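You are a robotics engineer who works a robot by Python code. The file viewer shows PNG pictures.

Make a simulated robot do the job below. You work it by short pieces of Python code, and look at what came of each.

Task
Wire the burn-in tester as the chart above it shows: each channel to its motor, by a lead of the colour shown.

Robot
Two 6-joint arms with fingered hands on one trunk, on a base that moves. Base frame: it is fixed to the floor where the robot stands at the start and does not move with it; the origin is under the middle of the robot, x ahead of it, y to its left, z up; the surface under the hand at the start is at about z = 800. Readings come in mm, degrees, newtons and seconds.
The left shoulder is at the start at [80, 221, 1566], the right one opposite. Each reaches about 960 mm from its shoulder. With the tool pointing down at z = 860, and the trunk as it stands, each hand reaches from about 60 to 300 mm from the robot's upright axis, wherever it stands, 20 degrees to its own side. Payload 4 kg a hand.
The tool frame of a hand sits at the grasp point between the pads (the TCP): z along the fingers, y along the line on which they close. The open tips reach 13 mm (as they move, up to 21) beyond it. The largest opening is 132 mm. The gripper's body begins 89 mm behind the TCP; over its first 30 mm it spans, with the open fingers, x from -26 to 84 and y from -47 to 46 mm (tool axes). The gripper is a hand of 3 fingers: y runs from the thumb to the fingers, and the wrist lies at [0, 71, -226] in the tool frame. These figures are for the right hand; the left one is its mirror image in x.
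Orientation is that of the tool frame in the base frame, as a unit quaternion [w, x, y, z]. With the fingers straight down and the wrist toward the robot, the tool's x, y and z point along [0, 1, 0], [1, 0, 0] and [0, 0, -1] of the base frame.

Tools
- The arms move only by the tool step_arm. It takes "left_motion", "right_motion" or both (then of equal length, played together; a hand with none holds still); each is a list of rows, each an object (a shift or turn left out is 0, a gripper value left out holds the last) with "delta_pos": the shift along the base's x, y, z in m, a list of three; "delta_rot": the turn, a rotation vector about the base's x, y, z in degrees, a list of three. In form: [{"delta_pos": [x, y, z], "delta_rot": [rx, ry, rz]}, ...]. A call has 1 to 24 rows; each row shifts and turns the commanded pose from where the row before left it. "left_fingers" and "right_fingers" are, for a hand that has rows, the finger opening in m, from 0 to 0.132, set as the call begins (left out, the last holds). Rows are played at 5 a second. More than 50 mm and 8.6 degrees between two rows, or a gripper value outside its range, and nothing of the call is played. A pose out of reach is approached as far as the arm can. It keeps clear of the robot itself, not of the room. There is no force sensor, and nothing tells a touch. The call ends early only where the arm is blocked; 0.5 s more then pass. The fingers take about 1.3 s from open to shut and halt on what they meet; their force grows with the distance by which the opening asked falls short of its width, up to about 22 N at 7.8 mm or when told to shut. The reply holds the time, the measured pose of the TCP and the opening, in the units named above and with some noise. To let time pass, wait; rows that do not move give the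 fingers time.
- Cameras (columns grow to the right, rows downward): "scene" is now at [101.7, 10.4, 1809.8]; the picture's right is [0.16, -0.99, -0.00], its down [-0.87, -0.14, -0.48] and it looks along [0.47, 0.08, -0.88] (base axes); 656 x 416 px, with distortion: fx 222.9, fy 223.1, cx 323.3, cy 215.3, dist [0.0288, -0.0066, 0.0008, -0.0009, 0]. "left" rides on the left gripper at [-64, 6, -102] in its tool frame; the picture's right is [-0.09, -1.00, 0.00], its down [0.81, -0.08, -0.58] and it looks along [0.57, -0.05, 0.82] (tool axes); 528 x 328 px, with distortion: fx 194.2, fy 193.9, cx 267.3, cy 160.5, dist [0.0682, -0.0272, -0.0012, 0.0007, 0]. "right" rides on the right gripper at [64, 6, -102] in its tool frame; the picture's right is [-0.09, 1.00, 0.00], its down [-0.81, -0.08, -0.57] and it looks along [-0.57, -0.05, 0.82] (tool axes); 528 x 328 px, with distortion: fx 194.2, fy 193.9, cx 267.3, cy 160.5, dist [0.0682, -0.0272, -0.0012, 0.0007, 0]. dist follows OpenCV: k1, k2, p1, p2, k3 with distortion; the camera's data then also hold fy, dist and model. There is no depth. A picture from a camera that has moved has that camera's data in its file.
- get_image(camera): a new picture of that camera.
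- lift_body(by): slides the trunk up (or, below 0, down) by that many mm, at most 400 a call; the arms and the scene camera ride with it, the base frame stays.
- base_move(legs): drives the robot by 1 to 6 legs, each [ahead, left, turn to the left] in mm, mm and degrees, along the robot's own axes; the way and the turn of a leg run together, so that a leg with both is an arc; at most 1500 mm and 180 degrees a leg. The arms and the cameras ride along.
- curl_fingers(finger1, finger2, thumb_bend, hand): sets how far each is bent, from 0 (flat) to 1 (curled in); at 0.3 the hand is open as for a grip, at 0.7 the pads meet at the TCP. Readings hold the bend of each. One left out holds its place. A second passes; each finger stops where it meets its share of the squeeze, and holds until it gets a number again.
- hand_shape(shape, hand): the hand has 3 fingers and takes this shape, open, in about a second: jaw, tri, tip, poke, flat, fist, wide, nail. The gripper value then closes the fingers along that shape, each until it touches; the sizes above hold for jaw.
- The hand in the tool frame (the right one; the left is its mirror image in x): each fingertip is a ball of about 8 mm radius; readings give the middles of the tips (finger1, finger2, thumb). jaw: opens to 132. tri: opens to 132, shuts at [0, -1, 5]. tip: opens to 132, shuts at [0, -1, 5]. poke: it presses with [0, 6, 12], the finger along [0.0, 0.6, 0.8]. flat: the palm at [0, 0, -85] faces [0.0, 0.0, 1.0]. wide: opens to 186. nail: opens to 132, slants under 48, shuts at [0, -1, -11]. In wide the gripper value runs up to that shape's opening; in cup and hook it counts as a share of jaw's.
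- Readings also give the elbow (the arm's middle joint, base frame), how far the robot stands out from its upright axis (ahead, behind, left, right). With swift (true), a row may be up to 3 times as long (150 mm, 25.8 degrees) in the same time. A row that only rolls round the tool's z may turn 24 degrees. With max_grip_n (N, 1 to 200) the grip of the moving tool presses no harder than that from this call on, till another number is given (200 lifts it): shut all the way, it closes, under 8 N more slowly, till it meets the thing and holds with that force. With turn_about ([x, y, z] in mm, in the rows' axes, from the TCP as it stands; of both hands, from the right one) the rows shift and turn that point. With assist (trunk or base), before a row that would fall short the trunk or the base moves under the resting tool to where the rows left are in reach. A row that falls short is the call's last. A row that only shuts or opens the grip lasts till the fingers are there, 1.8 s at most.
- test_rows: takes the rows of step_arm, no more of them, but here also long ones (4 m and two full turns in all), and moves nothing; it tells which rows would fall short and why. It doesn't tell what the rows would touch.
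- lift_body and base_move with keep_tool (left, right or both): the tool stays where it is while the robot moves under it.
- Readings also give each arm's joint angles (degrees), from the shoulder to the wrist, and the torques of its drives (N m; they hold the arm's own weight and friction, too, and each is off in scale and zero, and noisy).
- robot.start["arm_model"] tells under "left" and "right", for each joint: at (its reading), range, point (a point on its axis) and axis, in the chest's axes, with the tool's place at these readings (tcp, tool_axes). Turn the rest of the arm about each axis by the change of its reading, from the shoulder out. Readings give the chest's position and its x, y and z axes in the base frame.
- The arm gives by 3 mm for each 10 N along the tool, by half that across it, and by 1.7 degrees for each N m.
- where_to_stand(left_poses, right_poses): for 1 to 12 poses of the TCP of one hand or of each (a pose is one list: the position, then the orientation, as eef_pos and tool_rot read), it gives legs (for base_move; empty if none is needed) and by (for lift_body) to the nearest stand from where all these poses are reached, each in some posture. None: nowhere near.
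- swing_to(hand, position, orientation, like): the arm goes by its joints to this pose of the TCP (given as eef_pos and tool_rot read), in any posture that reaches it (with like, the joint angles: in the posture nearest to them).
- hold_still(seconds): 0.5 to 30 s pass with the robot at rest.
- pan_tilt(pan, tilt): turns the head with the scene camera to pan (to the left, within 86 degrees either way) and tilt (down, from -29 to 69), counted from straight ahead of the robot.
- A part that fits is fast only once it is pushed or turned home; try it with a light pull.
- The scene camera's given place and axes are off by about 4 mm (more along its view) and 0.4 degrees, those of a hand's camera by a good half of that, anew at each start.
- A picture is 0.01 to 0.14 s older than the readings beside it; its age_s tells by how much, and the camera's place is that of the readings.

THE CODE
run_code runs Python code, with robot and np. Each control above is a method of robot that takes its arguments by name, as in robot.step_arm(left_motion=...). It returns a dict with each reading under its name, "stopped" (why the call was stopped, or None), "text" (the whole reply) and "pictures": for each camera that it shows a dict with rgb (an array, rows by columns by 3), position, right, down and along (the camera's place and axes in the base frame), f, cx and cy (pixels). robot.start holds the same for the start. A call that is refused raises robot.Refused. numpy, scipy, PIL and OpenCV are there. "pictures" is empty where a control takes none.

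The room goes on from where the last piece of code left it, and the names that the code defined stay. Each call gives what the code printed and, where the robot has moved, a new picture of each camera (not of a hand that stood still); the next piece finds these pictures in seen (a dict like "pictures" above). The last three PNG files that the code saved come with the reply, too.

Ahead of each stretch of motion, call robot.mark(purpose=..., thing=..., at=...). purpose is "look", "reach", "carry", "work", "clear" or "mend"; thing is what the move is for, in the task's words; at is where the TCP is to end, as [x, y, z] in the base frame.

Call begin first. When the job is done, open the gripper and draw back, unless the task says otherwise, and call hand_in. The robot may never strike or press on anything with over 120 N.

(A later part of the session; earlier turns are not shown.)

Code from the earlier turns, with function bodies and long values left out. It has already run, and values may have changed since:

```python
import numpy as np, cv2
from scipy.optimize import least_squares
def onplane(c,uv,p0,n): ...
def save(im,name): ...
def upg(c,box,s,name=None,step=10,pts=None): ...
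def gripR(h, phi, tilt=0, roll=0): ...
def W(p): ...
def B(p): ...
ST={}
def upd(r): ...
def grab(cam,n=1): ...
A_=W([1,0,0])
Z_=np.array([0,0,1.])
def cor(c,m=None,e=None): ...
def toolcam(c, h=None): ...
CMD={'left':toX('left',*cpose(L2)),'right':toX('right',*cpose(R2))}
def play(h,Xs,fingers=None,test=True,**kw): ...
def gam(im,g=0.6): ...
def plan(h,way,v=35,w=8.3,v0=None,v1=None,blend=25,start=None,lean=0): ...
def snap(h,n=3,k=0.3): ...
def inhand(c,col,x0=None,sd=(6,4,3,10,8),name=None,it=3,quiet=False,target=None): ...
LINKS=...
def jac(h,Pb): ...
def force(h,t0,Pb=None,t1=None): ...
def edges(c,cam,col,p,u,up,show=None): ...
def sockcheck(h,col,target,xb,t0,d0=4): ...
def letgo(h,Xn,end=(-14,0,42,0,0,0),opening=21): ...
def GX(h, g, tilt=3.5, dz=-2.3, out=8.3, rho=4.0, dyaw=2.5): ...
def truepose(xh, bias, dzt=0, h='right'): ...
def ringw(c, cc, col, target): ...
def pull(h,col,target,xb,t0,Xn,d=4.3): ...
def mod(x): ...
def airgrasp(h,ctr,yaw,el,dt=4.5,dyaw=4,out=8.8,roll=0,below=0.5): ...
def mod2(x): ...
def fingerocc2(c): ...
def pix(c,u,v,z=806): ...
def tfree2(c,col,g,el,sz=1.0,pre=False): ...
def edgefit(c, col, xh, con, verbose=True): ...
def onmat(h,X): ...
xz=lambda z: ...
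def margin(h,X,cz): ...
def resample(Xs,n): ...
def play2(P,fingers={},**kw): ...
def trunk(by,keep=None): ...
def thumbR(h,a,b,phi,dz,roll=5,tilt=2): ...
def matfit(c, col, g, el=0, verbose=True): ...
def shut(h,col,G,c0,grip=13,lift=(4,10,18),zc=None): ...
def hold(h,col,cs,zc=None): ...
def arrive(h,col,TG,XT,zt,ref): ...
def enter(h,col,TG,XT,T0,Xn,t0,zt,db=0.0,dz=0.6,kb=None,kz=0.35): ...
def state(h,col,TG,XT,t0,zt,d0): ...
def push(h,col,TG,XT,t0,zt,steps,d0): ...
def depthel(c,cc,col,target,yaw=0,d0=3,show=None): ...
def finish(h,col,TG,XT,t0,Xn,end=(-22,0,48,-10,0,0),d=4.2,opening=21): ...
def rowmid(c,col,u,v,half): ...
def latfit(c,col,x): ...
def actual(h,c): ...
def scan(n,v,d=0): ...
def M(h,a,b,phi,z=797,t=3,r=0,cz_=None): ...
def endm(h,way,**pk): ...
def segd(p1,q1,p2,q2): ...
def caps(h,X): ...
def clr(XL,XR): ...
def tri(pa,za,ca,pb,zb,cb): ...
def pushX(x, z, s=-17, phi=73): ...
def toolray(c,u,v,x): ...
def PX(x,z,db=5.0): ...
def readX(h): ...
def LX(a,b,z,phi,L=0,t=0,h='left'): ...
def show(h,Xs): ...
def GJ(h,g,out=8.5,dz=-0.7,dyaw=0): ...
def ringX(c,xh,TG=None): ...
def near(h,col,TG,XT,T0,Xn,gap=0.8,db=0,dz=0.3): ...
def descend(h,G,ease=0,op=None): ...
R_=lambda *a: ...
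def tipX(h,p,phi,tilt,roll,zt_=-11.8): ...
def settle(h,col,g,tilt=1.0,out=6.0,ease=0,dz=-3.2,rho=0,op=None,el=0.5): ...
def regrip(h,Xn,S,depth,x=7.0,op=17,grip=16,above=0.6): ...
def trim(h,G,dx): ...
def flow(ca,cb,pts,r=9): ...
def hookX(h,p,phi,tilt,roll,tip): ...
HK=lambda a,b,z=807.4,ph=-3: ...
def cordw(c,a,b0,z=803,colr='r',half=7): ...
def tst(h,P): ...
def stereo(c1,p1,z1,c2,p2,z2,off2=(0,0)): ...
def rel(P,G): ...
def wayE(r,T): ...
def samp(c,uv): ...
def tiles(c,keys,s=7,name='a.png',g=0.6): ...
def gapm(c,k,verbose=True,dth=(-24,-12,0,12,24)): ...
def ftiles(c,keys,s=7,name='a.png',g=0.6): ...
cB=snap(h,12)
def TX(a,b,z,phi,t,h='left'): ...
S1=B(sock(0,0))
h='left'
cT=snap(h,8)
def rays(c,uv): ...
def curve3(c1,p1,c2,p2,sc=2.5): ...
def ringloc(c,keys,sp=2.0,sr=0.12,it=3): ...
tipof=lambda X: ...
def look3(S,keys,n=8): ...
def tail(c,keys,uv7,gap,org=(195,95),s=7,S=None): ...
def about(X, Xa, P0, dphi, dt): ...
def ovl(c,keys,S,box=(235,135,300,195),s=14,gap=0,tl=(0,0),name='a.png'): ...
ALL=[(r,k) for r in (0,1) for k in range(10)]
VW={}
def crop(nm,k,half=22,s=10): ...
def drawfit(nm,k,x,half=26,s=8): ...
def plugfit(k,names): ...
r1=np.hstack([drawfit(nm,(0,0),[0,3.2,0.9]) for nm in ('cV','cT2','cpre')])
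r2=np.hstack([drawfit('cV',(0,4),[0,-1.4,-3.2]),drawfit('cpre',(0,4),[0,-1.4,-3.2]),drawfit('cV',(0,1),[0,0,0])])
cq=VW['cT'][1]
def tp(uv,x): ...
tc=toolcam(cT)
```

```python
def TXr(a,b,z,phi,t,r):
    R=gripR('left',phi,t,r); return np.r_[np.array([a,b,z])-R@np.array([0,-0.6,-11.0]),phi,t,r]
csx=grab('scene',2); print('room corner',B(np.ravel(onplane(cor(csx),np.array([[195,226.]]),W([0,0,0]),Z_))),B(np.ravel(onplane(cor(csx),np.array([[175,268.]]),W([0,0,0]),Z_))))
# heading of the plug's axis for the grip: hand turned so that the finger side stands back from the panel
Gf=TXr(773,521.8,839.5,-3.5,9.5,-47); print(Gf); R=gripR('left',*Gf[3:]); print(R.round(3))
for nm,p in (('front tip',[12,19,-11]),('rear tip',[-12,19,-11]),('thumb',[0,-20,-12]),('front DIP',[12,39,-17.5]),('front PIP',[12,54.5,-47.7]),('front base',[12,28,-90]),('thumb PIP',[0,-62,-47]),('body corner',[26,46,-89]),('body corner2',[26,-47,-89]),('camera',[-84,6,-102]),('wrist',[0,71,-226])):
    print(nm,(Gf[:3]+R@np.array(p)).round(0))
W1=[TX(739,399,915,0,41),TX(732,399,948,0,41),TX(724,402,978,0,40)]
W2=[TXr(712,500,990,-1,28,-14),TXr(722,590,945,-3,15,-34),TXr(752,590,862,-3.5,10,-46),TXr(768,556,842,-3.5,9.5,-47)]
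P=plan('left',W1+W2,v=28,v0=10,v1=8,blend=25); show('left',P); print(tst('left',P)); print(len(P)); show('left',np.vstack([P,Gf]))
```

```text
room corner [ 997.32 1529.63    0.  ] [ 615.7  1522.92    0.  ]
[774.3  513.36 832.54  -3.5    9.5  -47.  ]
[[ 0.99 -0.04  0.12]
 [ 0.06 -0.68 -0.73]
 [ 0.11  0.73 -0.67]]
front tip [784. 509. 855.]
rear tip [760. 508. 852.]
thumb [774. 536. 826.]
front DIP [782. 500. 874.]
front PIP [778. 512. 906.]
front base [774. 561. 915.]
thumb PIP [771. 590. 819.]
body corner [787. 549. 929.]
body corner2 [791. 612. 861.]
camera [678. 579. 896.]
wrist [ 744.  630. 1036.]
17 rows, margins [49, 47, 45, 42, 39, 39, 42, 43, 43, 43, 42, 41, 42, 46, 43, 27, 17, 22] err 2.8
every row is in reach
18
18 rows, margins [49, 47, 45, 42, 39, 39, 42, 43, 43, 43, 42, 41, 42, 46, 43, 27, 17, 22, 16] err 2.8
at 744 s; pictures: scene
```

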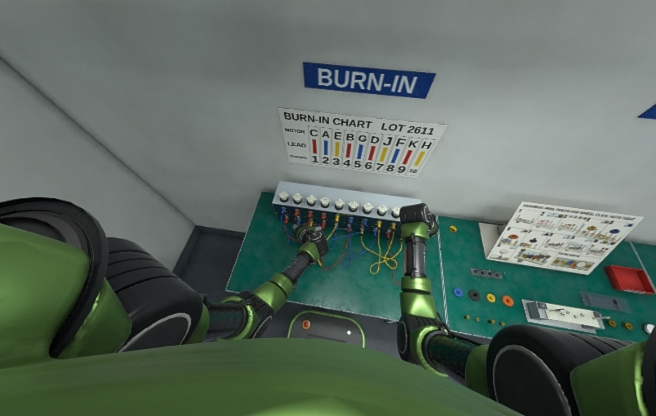

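```python
P=plan(h,W1,v=18,v0=9,v1=9,blend=15)
robot.mark(purpose='clear',thing='cords of motors B to D',at=W(P[-1][:3]).round().tolist())
if show(h,P):
    play(h,P,fingers=36)
    cU=snap(h,10)
    save(gam(upg(cU,(0,0,528,260),2.5,step=0),0.6),'a.png')
    for k in ((0,0),(0,1),(0,2),(0,3),(0,5),(1,0),(1,1),(1,2),(1,4),(1,5)):
        print('before',end=' '); gapm(cT,k); print('now   ',end=' '); gapm(cU,k)
```

```text
7 rows, margins [49, 47, 46, 44, 42, 40, 38, 37] err 0.0
left t=745.8 cmd [731.6 401.4 969.    0.   40.    0. ] read-cmd [ 0.2 -1.  -2.6 -0.1 -0.1  0.1] cam-cmd [ 2.12  0.65  0.34 -0.05 -0.06  0.12]
   w=36.2 tips=[[-12.4, 26.2, -10.1], [12.1, 26.2, -10.6], [0.2, -26.5, -12.2]] bend=[0.64, 0.63, 0.48] tq=[-1.09, 4.16, 0.07, 6.16, -0.34, 0.23, 0.02]
before ch1 slope 1.18 gap [1.  1.1 0.9 0.7 0.5] median 0.89
now    ch1 slope 1.20 gap [1.1 1.  0.9 0.9 0.9] median 0.90
before ch2 slope 0.99 gap [0.1 0.2 0.2 0.4 0.5] median 0.20
now    ch2 slope 1.03 gap [0.2 0.2 0.6 0.6 0.7] median 0.58
before ch3 slope 0.90 gap [11.8 11.6 12.3 14.   2.6] median 11.76
now    ch3 slope 0.95 gap [1.3 1.4 1.4 1.7 1.6] median 1.36
before ch4 slope 0.95 gap [0.4 0.3 0.5 0.8 0.7] median 0.47
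now    ch4 slope 1.01 gap [0.3 0.6 0.5 0.4 0.4] median 0.44
before ch6 slope 1.37 gap [0.4 0.5 0.5 0.6 0.9] median 0.47
now    ch6 slope 1.41 gap [0.6 0.5 0.4 0.4 0.4] median 0.38
before A slope 0.84 gap [ 0.5  0.2  0.2 -0.1 -0.1] median 0.23
now    A slope 0.84 gap [-0.   0.4  0.2  0.4  0.5] median 0.35
before B slope 0.53 gap [1.  1.  0.4 0.1 0.2] median 0.37
now    B slope 0.56 gap [-0.9  0.3  1.2  2.4  2.4] median 1.17
before C slope 0.35 gap [-3.2 -3.9 -4.  -4.  -3.6] median -3.88
now    C slope 0.41 gap [ 0.2  0.2 -0.7 -1.2 -0.8] median -0.73
before E slope 0.76 gap [1.1 1.  1.1 1.1 1.4] median 1.12
now    E slope 0.80 gap [1.  1.1 0.9 0.8 0.7] median 0.87
before F slope 1.09 gap [0.5 0.9 0.8 1.1 1.2] median 0.87
now    F slope 1.12 gap [1.1 1.3 1.2 0.9 0.9] median 1.14
at 746 s; pictures: scene, left, a.png
```

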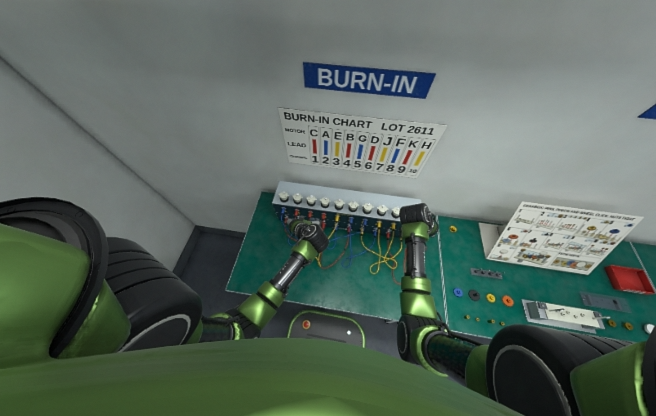

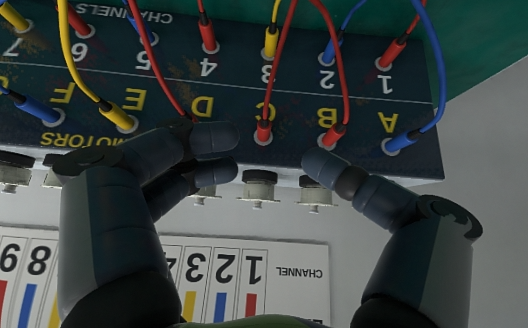

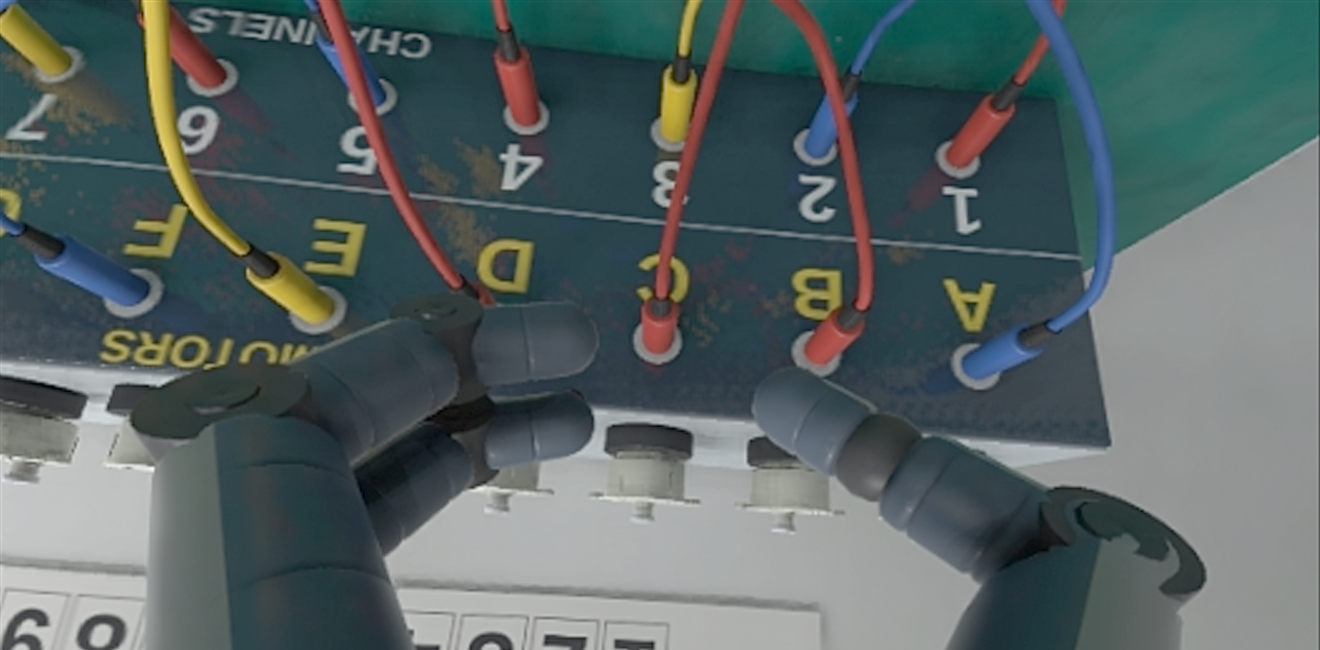

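```python
f=least_squares(lambda v:[gripR('left',v[0],v[1],-47)[0,1]+0.08,gripR('left',v[0],v[1],-47)[0,2]-0.11],[-5,8]); PH,TT=f.x; print(PH,TT)
S=S1; TG=(0,0); col='r'
Gf=TXr(773,521.8,839.5,PH,TT,-47)
robot.mark(purpose='reach',thing='red plug in channel 1, to press it home again',at=W(Gf[:3]).round().tolist())
trunk(-45,keep='both')
c=snap(h,3,k=0.7); snap('right',3,k=0.7)
W2=[TXr(712,500,988,-1,28,-14),TXr(722,592,945,-3,15,-34),TXr(750,592,864,PH,10,-46),TXr(766,562,843,PH,TT,-47)]
P=plan(h,W2,v=28,v0=12,v1=8,blend=25); ok=show(h,np.vstack([P,Gf])); print(tst(h,P))
if ok:
    play(h,P,fingers=28)
    c=snap(h,8); save(gam(upg(c,(0,0,528,328),2.5,step=0),0.6),'a.png'); cL=c
    Xn,cc=ringloc(c,ALL)
```

```text
-6.736438081384436 11.272994364537869
trunk 1572.9 -> 1529.1 None
left t=747.2 cmd [732.1 401.5 968.8  -0.   39.9   0.1] read-cmd [-1.1 -0.8 -1.5 -0.1 -0.1  0. ] cam-cmd [-0.89  0.77 -1.28  0.01 -0.17 -0.01]
   w=36.2 tips=[[-12.4, 26.2, -10.1], [12.1, 26.2, -10.6], [0.2, -26.5, -12.2]] bend=[0.64, 0.63, 0.48] tq=[-0.92, 5.88, -1.03, 5.18, -0.43, 0.26, 0.15]
right t=747.2 cmd [729.8 -39.6 969.6   5.8   7.7  -0.1] read-cmd [-1.   1.8  1.7 -0.   0.   0.1] cam-cmd [-1.82  1.01  0.23  0.05 -0.04  0.06]
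   w=20.8 tips=[[11.6, 19.2, -11.2], [-12.0, 19.1, -9.9], [0.1, -19.3, -12.0]] bend=[0.69, 0.69, 0.48] tq=[-0.88, 10.53, -0.79, 6.52, -0.49, 0.28, 0.09]
14 rows, margins [33, 34, 36, 36, 36, 37, 35, 34, 34, 37, 42, 46, 44, 42, 44] err 0.0
every row is in reach
left t=750.5 cmd [767.2 553.5 836.1  -6.7  11.3 -47. ] read-cmd [-0.4 -0.3 -1.   0.4 -0.6 -0. ] cam-cmd [ 1.05  1.54 -1.38  0.56 -0.52  0.01]
   w=27.5 tips=[[-11.6, 20.6, -10.6], [12.3, 22.8, -10.8], [-0.2, -23.1, -12.4]] bend=[0.67, 0.67, 0.48] tq=[-0.61, 13.96, -0.43, 4.02, 0.49, 0.02, -0.02]
edge points {(0, 0): 18, (0, 1): 4, (0, 2): 30, (0, 3): 19, (0, 4): 11, (0, 5): 8, (0, 6): 8, (0, 9): 7, (1, 0): 18, (1, 1): 18, (1, 2): 20, (1, 3): 16, (1, 4): 15, (1, 5): 12} r 9.23 actual-cmd [ 1.28  0.96 -0.54 -0.08 -0.2  -0.1 ] rms 0.17
at 751 s; pictures: scene, left, a.png
```

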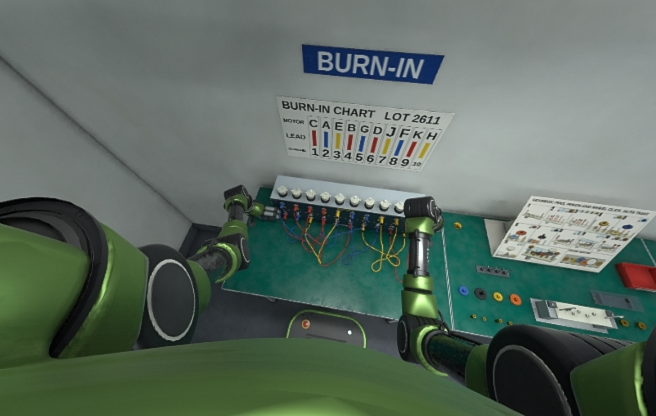

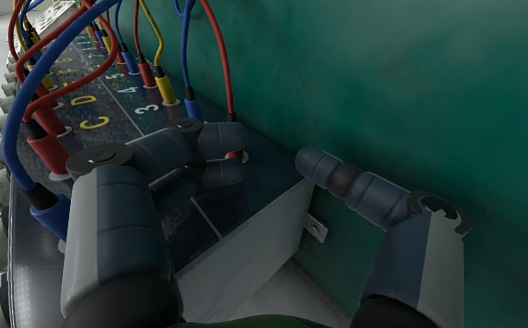

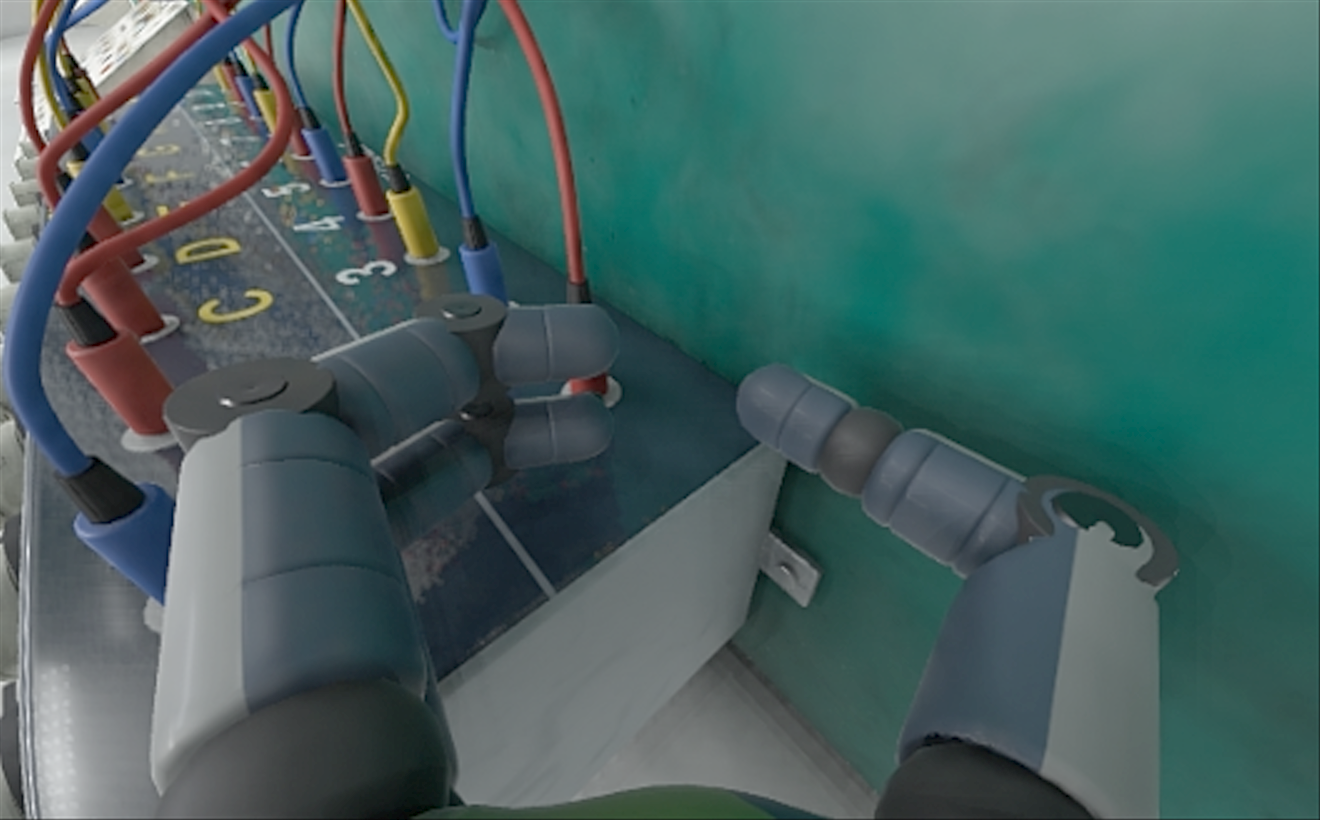

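```python
for k in ((0,2),(0,3),(0,4),(0,5),(1,1),(1,2),(1,3),(1,4)): gapm(cL,k)
tipof=lambda X:X[:3]+gripR('left',*X[3:])@np.array([0,-0.6,-11.0])
off=tipof(Xn)-tipof(CMD[h]); print(off)
way=[TXr(*(np.array([769,534,843])-off*0.7),PH,TT,-47),TXr(*(np.array([772.3,521.2,839.3])-off*0.7),PH,TT,-47)]
P=plan(h,way,v=13,v0=8,v1=4,blend=6)
if show(h,P):
    play(h,P)
    c,Xn=look3(S,ALL); t0=list(ST[h+'_joint torques'])
    xa,_=inhand(c,col,np.array([6.5,-0.6,-11,-4.6,6.3])); save(gam(upg(c,(0,0,528,328),2.5,step=0),0.6),'a.png')
```

```text
ch3 slope 2.33 gap [1.6 1.8 1.9 1.8 1.6] median 1.76
ch4 slope 2.93 gap [1.3 1.5 1.4 1.2 1.2] median 1.33
ch5 slope 3.53 gap [1.4 1.7 1.9 2.  1.7] median 1.71
ch6 slope 4.14 gap [1.7 1.9 1.8 1.5 1.4] median 1.68
B slope 1.66 gap [0.4 1.8 8.9 7.3 1.9] median 1.89
C slope 2.27 gap [0.7 0.9 1.  0.6 0.3] median 0.74
D slope 2.88 gap [1.2 1.1 0.9 0.8 1.8] median 1.14
E slope 3.50 gap [1.2 1.2 1.4 1.4 1.8] median 1.37
[ 1.33  0.98 -0.55]
5 rows, margins [41, 43, 45, 45, 45, 45] err 0.0
left t=752.0 cmd [772.5 512.  832.8  -6.7  11.3 -47. ] read-cmd [-1.   0.8  0.3  0.   0.1  0. ] cam-cmd [-0.69  1.25 -0.79  0.02  0.05  0.2 ]
   w=27.5 tips=[[-11.6, 20.6, -10.6], [12.3, 22.8, -10.8], [-0.2, -23.1, -12.4]] bend=[0.67, 0.67, 0.48] tq=[-1.36, 13.87, -0.83, 4.38, 0.71, 0.19, -0.05]
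edge points {(0, 0): 34, (0, 2): 22, (0, 3): 33, (0, 4): 7, (0, 6): 13, (0, 9): 2, (1, 0): 4, (1, 1): 13, (1, 2): 33, (1, 3): 12, (1, 4): 16, (1, 5): 15} r 9.19 actual-cmd [ 1.39  0.91 -0.39 -0.23  0.08  0.04] rms 0.17
tip mid - socket [-20.26  -0.34  -0.23]
inhand [ 7.09 -0.85 -9.   -5.01  0.58] rms 7.3
at 752 s; pictures: scene, left, b.png, a.png
```

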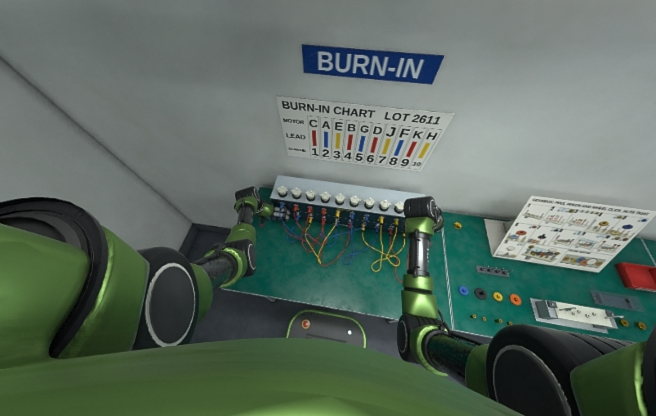

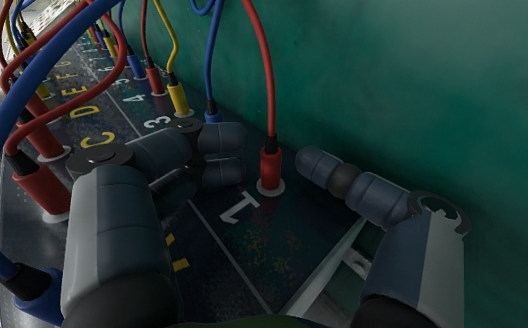

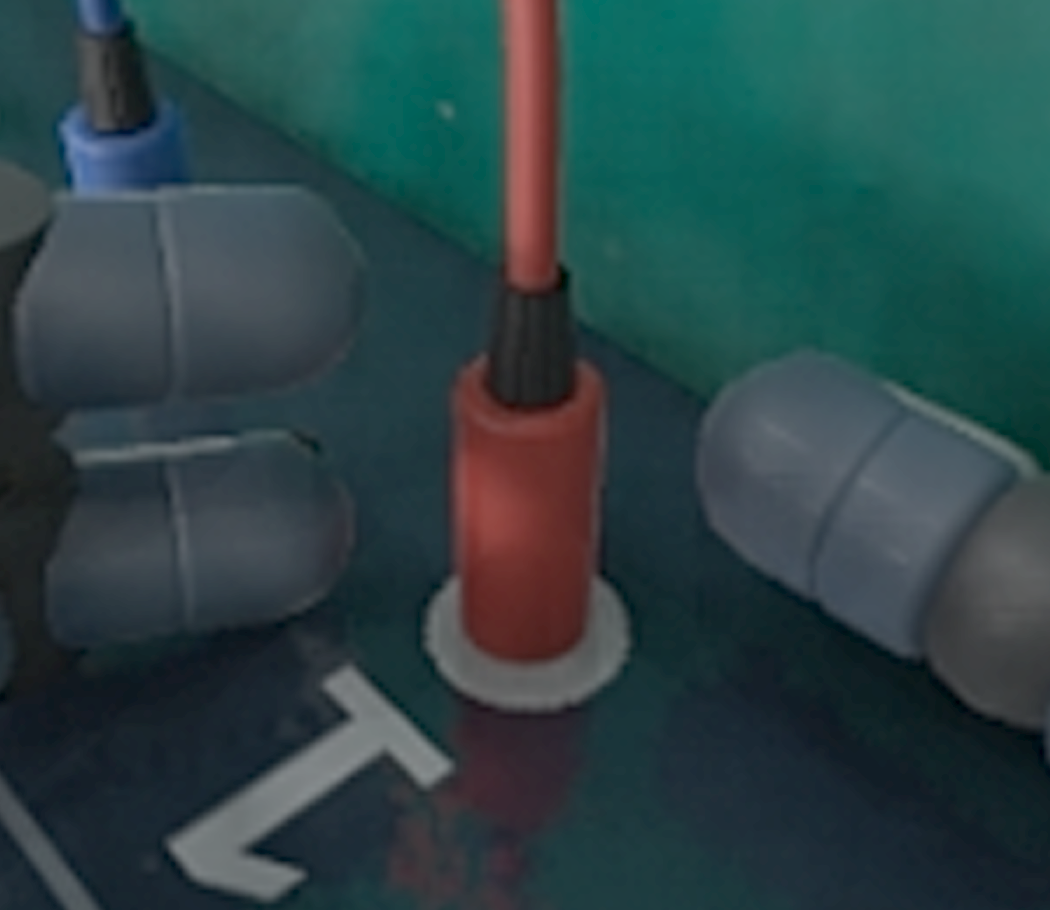

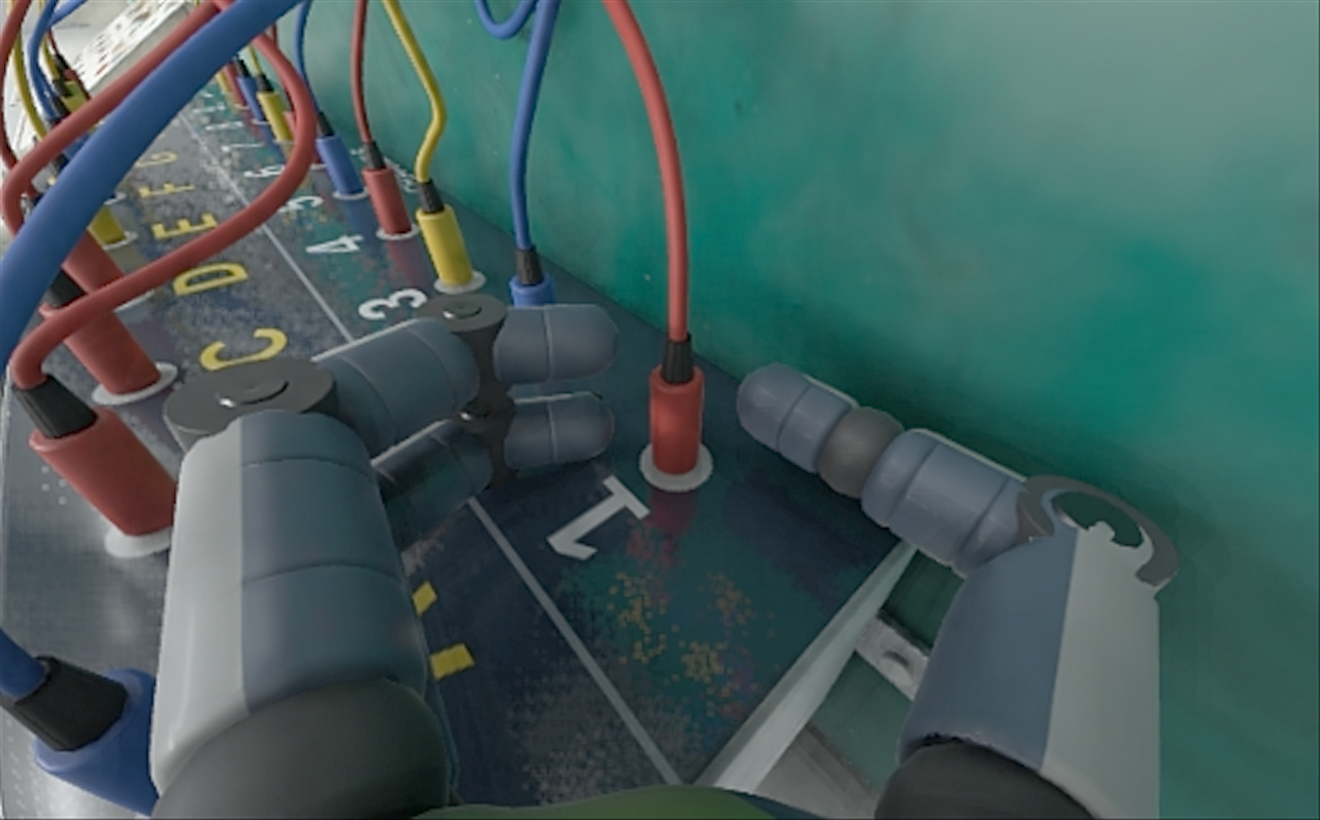

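```python
import inspect
print(h,col,TG,S,CMD[h])
print(gapm(c,(0,0)))
```

```text
left r (0, 0) [793.04 521.76 839.52] [772.53 512.02 832.76  -6.74  11.27 -47.  ]
ch1 slope 0.86 gap [1.9 1.9 1.7 1.7 1.6] median 1.74
1.7438195950593727
at 752 s; pictures: none, as the robot has not moved
```

```python
c,Xn=look3(S,ALL)
gapm(c,(0,0))
save(gam(upg(c,(0,0,528,328),2,step=0),0.7),'a.png')
print(ST['left_eef_pos'] if 'left_eef_pos' in ST else list(ST.keys()))
```

```text
left t=752.0 cmd [772.5 512.  832.8  -6.7  11.3 -47. ] read-cmd [-1.   0.8  0.3  0.   0.1  0. ] cam-cmd [-0.69  1.25 -0.79  0.02  0.05  0.2 ]
   w=27.5 tips=[[-11.6, 20.6, -10.6], [12.3, 22.8, -10.8], [-0.2, -23.1, -12.4]] bend=[0.67, 0.67, 0.48] tq=[-1.36, 13.87, -0.83, 4.38, 0.71, 0.19, -0.05]
edge points {(0, 0): 34, (0, 2): 24, (0, 3): 33, (0, 4): 6, (0, 6): 13, (0, 9): 1, (1, 0): 4, (1, 1): 13, (1, 2): 33, (1, 3): 12, (1, 4): 16, (1, 5): 15} r 9.20 actual-cmd [ 1.38  0.93 -0.37 -0.21  0.05  0.04] rms 0.16
tip mid - socket [-20.27  -0.32  -0.21]
ch1 slope 0.86 gap [1.9 1.9 1.7 1.7 1.4] median 1.74
[898.3, 226.6, 833.1]
at 752 s; pictures: b.png, a.png
```

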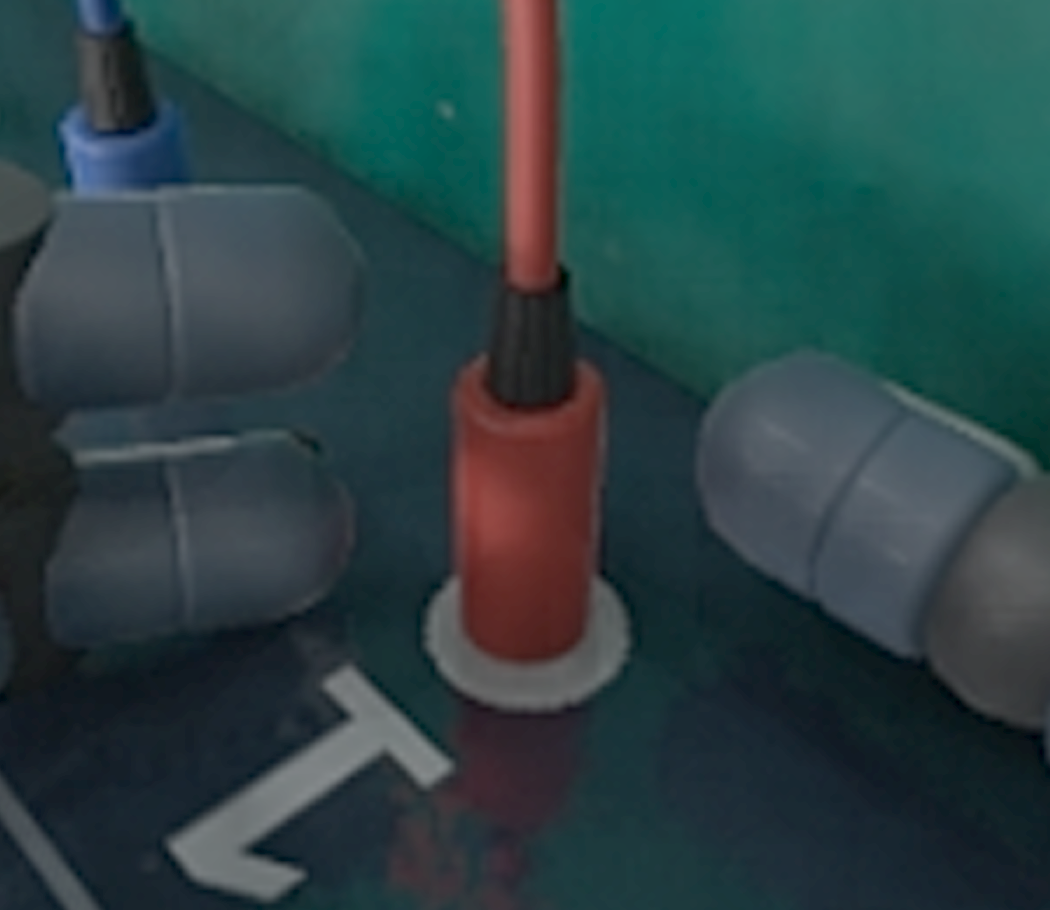

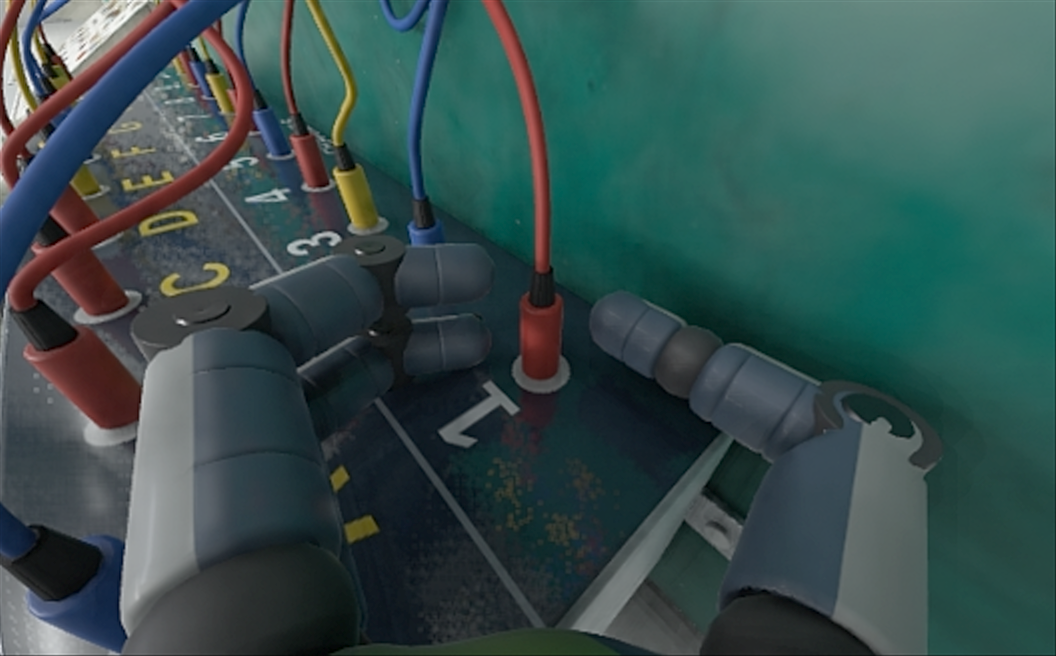

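```python
robot.mark(purpose='work',thing='red plug in channel 1',at=W(CMD[h][:3]+[5,0,0]).round().tolist())
X=CMD[h].copy()
r=play(h,[X,X+[0.7,0.1,0.1,0,0,0]],test=False)
upd(robot.step_arm(left_motion=[{'delta_pos':[0,0,0]}],left_fingers=0.0,max_grip_n=13))
c,Xn=look3(S,ALL); force(h,t0,S); gapm(c,(0,0))
```

```text
left t=754.5 cmd [773.2 512.1 832.9  -6.7  11.3 -47. ] read-cmd [ 0.8 -0.  -0.6 -0.   0.   0.1] cam-cmd [ 1.2   0.31 -1.3   0.28 -0.01  0.14]
   w=7.6 tips=[[-12.3, 11.5, -12.0], [12.7, 10.2, -10.8], [0.2, -11.8, -13.3]] bend=[0.73, 0.73, 0.55] tq=[-1.37, 14.48, -0.32, 5.57, 1.08, 0.01, -0.08]
edge points {(0, 0): 28, (0, 2): 26, (0, 3): 32, (0, 4): 7, (0, 6): 13, (0, 9): 10, (1, 0): 2, (1, 1): 26, (1, 2): 30, (1, 3): 8, (1, 4): 17, (1, 5): 10} r 9.18 actual-cmd [ 1.75  0.65 -0.43 -0.19  0.01 -0.01] rms 0.18
tip mid - socket [-19.2   -0.49  -0.17]
force by hand [-0.9 -0.1  4. ] resid [-0.    0.68 -0.25  0.    0.01 -0.02]
ch1 slope 0.87 gap [1.3 1.3 1.1 0.9 0.9] median 1.15
at 755 s; pictures: scene, left, b.png
```

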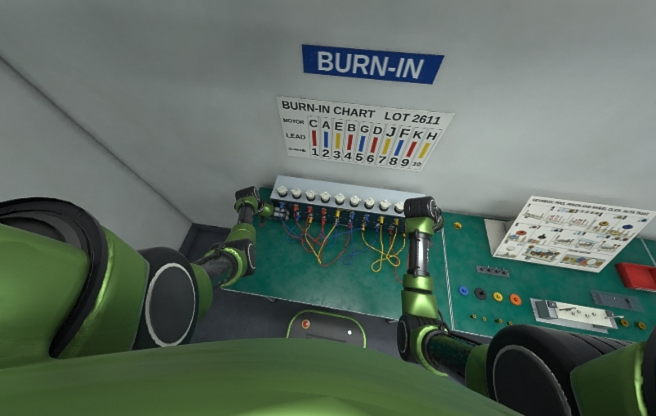

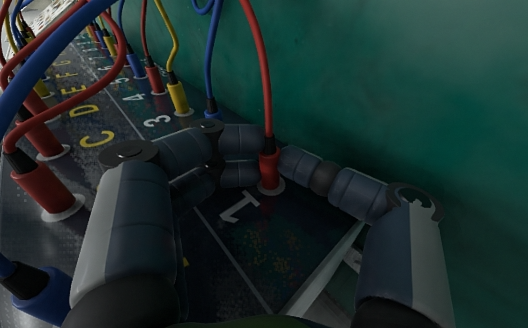

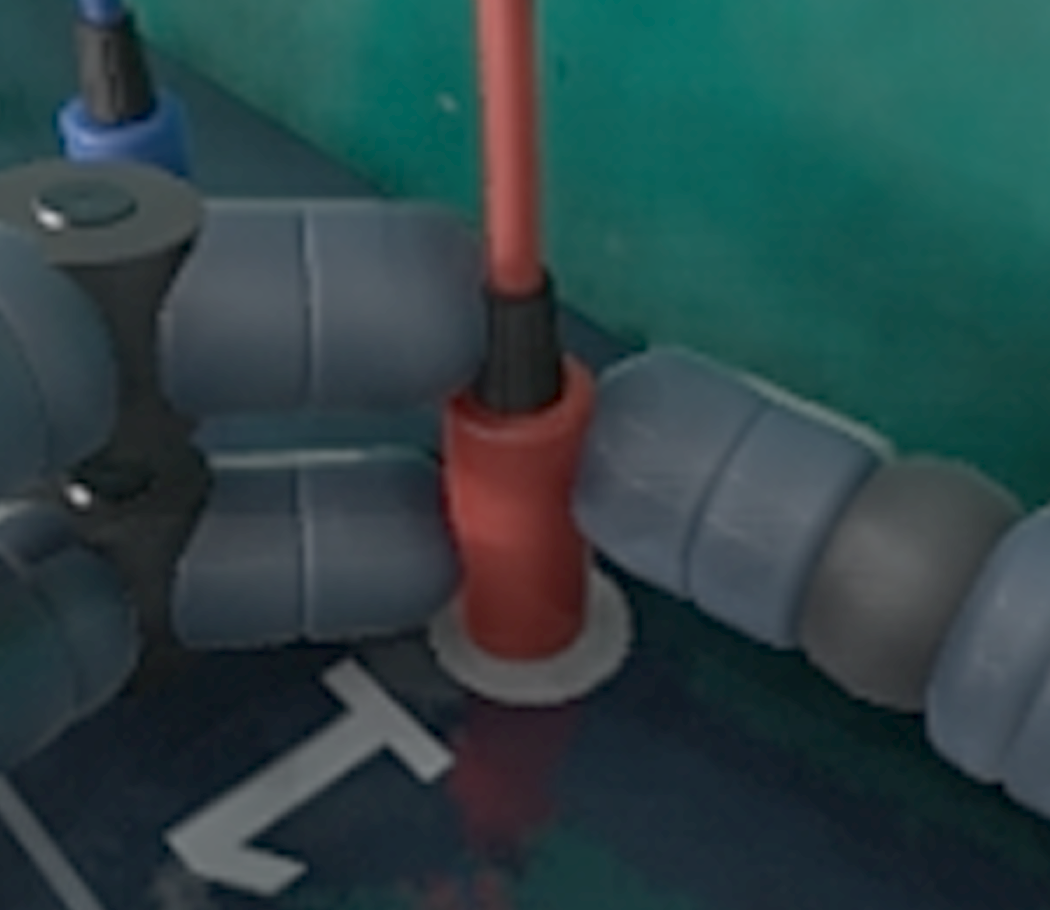

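```python
X=CMD[h].copy()
r=play(h,[X,X+[2,0,-0.5,0,0,0],X+[4.5,0,-0.6,0,0,0]],test=False)
c,Xn=look3(S,ALL); force(h,t0,S); gapm(c,(0,0))
```

```text
left t=755.3 cmd [777.7 512.1 832.3  -6.7  11.3 -47. ] read-cmd [-3.7 -0.4 -2.3  0.2 -0.1 -0. ] cam-cmd [-2.37  0.13  0.03  0.11 -0.01  0.11]
   w=7.6 tips=[[-12.3, 11.5, -12.0], [12.3, 11.6, -11.9], [0.2, -11.8, -13.3]] bend=[0.73, 0.73, 0.55] tq=[-1.95, 19.38, 0.12, 6.24, 1.52, 1.41, 0.54]
edge points {(0, 0): 27, (0, 2): 30, (0, 3): 34, (0, 4): 8, (0, 5): 1, (0, 6): 14, (0, 9): 6, (1, 0): 1, (1, 1): 27, (1, 2): 30, (1, 3): 12, (1, 4): 18, (1, 5): 9} r 9.22 actual-cmd [-2.01  0.4  -0.69 -0.18  0.03 -0.04] rms 0.16
tip mid - socket [-18.45  -0.74  -1.04]
force by hand [ 6.8 -0.5  0.4] resid [-0.05 -1.07  0.45  0.    0.05 -0.05]
ch1 slope 0.89 gap [2.  1.7 1.5 1.2 1.1] median 1.46
at 755 s; pictures: scene, b.png
```

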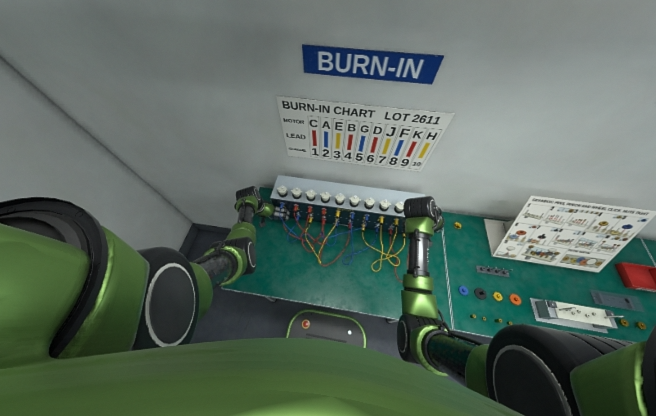

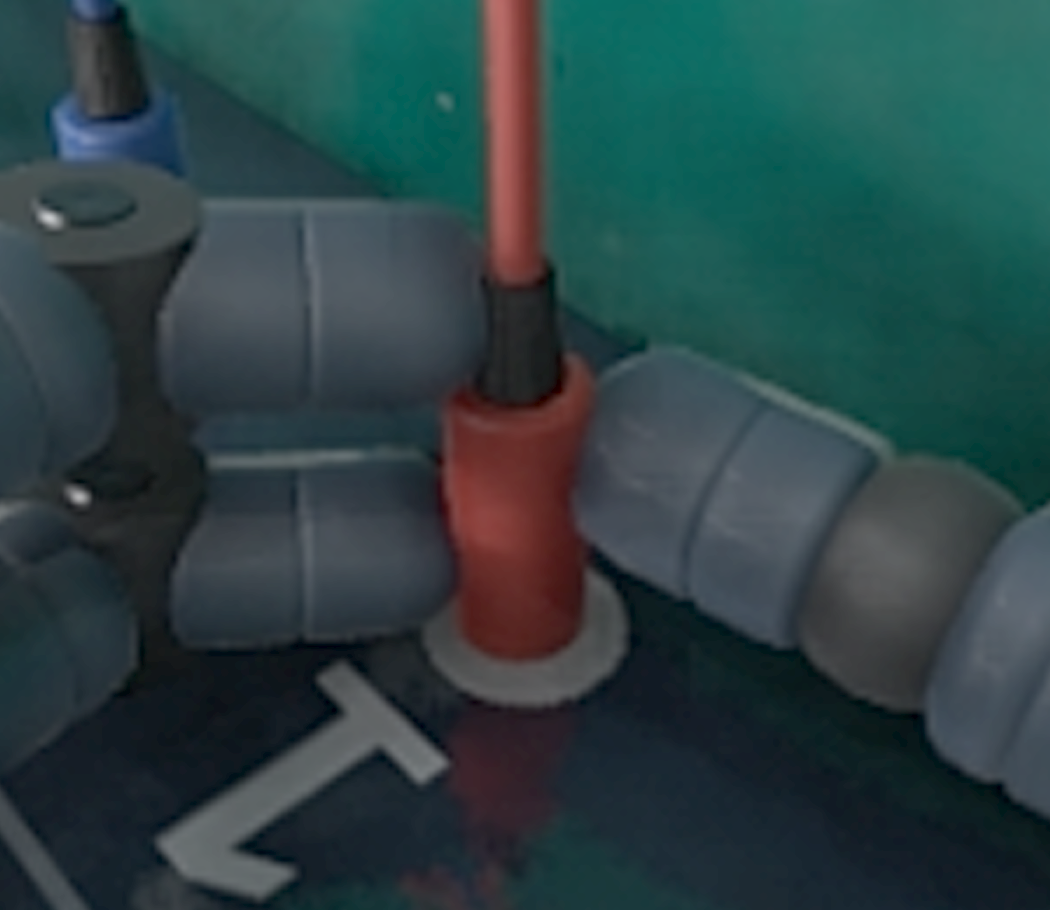

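```python
X=CMD[h].copy()
r=play(h,[X,X+[2.7,0.5,0.9,0,0,0]],test=False)
c,Xn=look3(S,ALL); force(h,t0,S); gapm(c,(0,0))
```

```text
left t=755.7 cmd [780.4 512.6 833.2  -6.7  11.3 -47. ] read-cmd [-5.5 -0.  -2.2  0.2 -0.1 -0. ] cam-cmd [-5.92 -0.6  -0.77  0.17 -0.09  0.04]
   w=7.6 tips=[[-12.3, 11.5, -12.0], [12.3, 11.6, -11.9], [0.2, -10.8, -13.0]] bend=[0.73, 0.73, 0.55] tq=[-1.29, 22.14, -0.12, 7.02, 1.75, 1.84, 0.76]
edge points {(0, 0): 27, (0, 2): 34, (0, 3): 30, (0, 4): 9, (0, 6): 13, (0, 9): 8, (1, 0): 2, (1, 1): 27, (1, 2): 30, (1, 3): 13, (1, 4): 14, (1, 5): 10, (1, 6): 7} r 9.24 actual-cmd [-3.72  0.27 -1.4  -0.14 -0.02 -0.04] rms 0.15
tip mid - socket [-17.46  -0.37  -0.84]
force by hand [8.6 0.6 1.9] resid [-0.28 -1.64  0.89 -0.03  0.08 -0.08]
ch1 slope 0.88 gap [1.2 1.  0.7 0.2 0. ] median 0.68
at 756 s; pictures: scene, b.png
```

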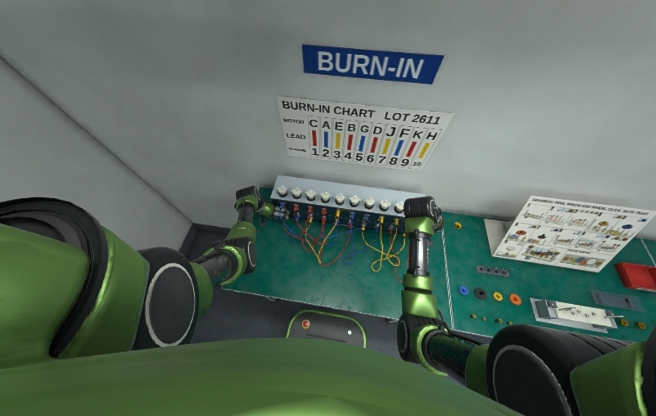

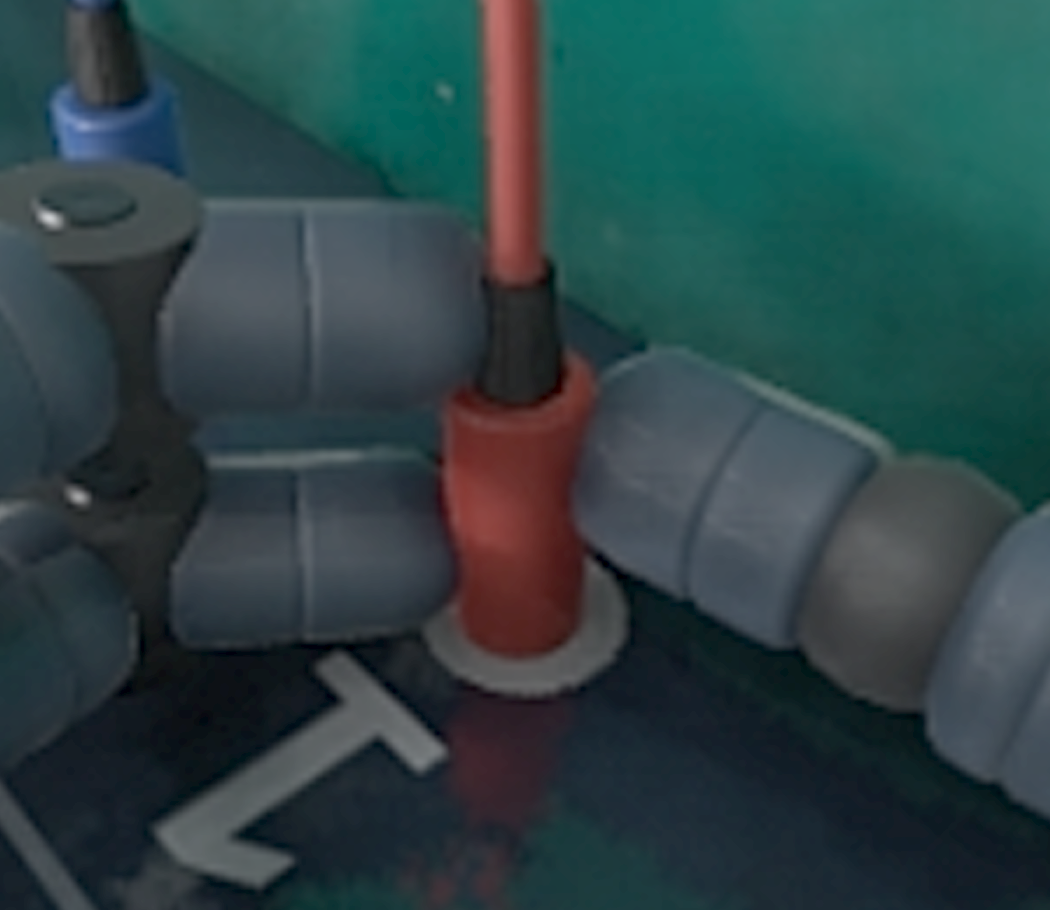

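```python
X=CMD[h].copy()
r=play(h,[X,X+[1.6,0.2,0.4,0,0,0]],test=False)
c,Xn=look3(S,ALL); force(h,t0,S); gapm(c,(0,0))
```

```text
left t=756.1 cmd [782.  512.8 833.6  -6.7  11.3 -47. ] read-cmd [-6.7 -0.1 -2.5  0.3 -0.1  0.1] cam-cmd [-5.63 -0.06 -2.22  0.23 -0.19  0.09]
   w=7.6 tips=[[-12.3, 11.5, -12.0], [12.3, 11.6, -11.9], [0.2, -10.8, -13.0]] bend=[0.73, 0.73, 0.55] tq=[-2.47, 23.91, -0.36, 9.29, 2.22, 2.5, 1.03]
edge points {(0, 0): 27, (0, 2): 35, (0, 3): 27, (0, 4): 9, (0, 6): 12, (1, 0): 1, (1, 1): 25, (1, 2): 30, (1, 3): 13, (1, 4): 14, (1, 5): 9, (1, 6): 9, (1, 7): 5} r 9.23 actual-cmd [-4.95  0.28 -1.7  -0.08 -0.15 -0.05] rms 0.15
tip mid - socket [-17.08  -0.16  -0.75]
force by hand [12.3 -0.1  2.6] resid [ 0.34 -0.85 -0.01  0.06  0.07 -0.06]
ch1 slope 0.90 gap [0.7 0.6 0.4 0.4 0.5] median 0.48
at 756 s; pictures: scene, b.png
```

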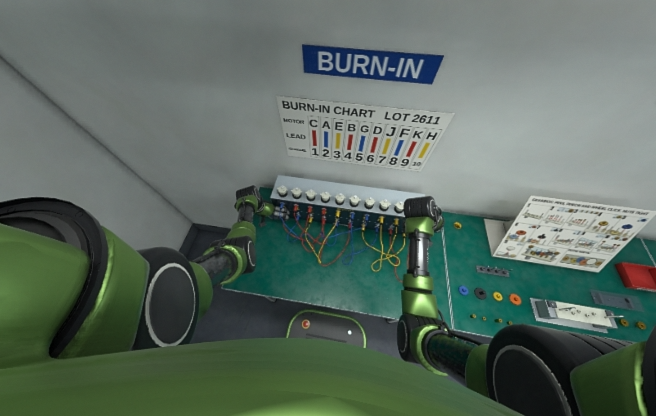

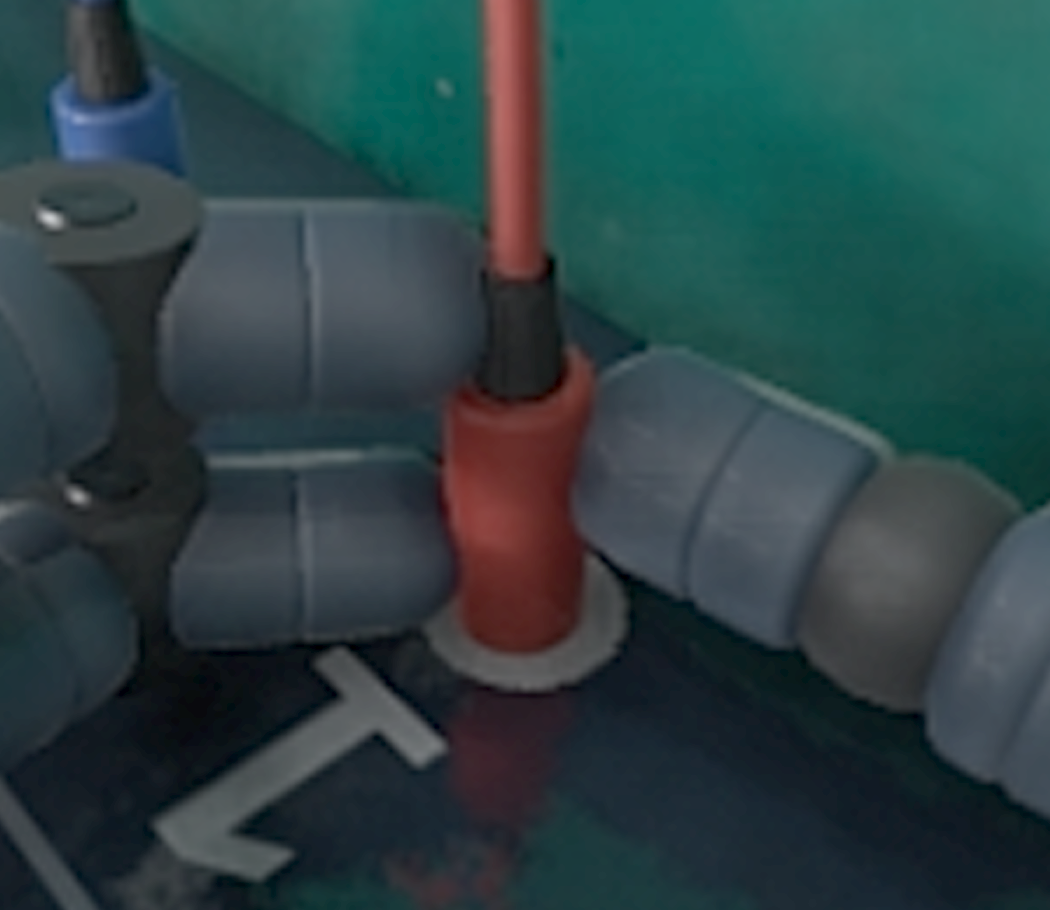

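```python
X=CMD[h].copy()
X1=X.copy(); X1[0]=773.6; X1[1]=512.5; X1[2]=832.0
r=play(h,[X,(X+X1)/2,X1],test=False)
c,Xn=look3(S,ALL); force(h,t0,S); gapm(c,(0,0))
```

```text
left t=756.9 cmd [773.6 512.5 832.   -6.7  11.3 -47. ] read-cmd [ 0.8  0.2 -0.6  0.1  0.2  0.1] cam-cmd [ 2.37  0.88 -0.53  0.02  0.15  0.1 ]
   w=7.6 tips=[[-12.3, 11.5, -12.0], [12.3, 11.6, -11.9], [0.4, -12.0, -12.3]] bend=[0.73, 0.73, 0.55] tq=[-1.3, 15.45, -0.53, 5.31, 1.35, -0.03, -0.06]
edge points {(0, 0): 28, (0, 2): 34, (0, 3): 36, (0, 4): 10, (0, 6): 13, (0, 9): 2, (1, 0): 2, (1, 1): 25, (1, 2): 31, (1, 3): 12, (1, 4): 17, (1, 5): 7} r 9.21 actual-cmd [ 2.52  0.56  0.12 -0.24  0.16  0.01] rms 0.17
tip mid - socket [-18.08  -0.2   -0.48]
force by hand [-0.8 -0.7  5. ] resid [-0.37  0.14  0.3  -0.05  0.01 -0.03]
ch1 slope 0.89 gap [0.4 0.4 0.3 0.7 1. ] median 0.43
at 757 s; pictures: scene, b.png
```

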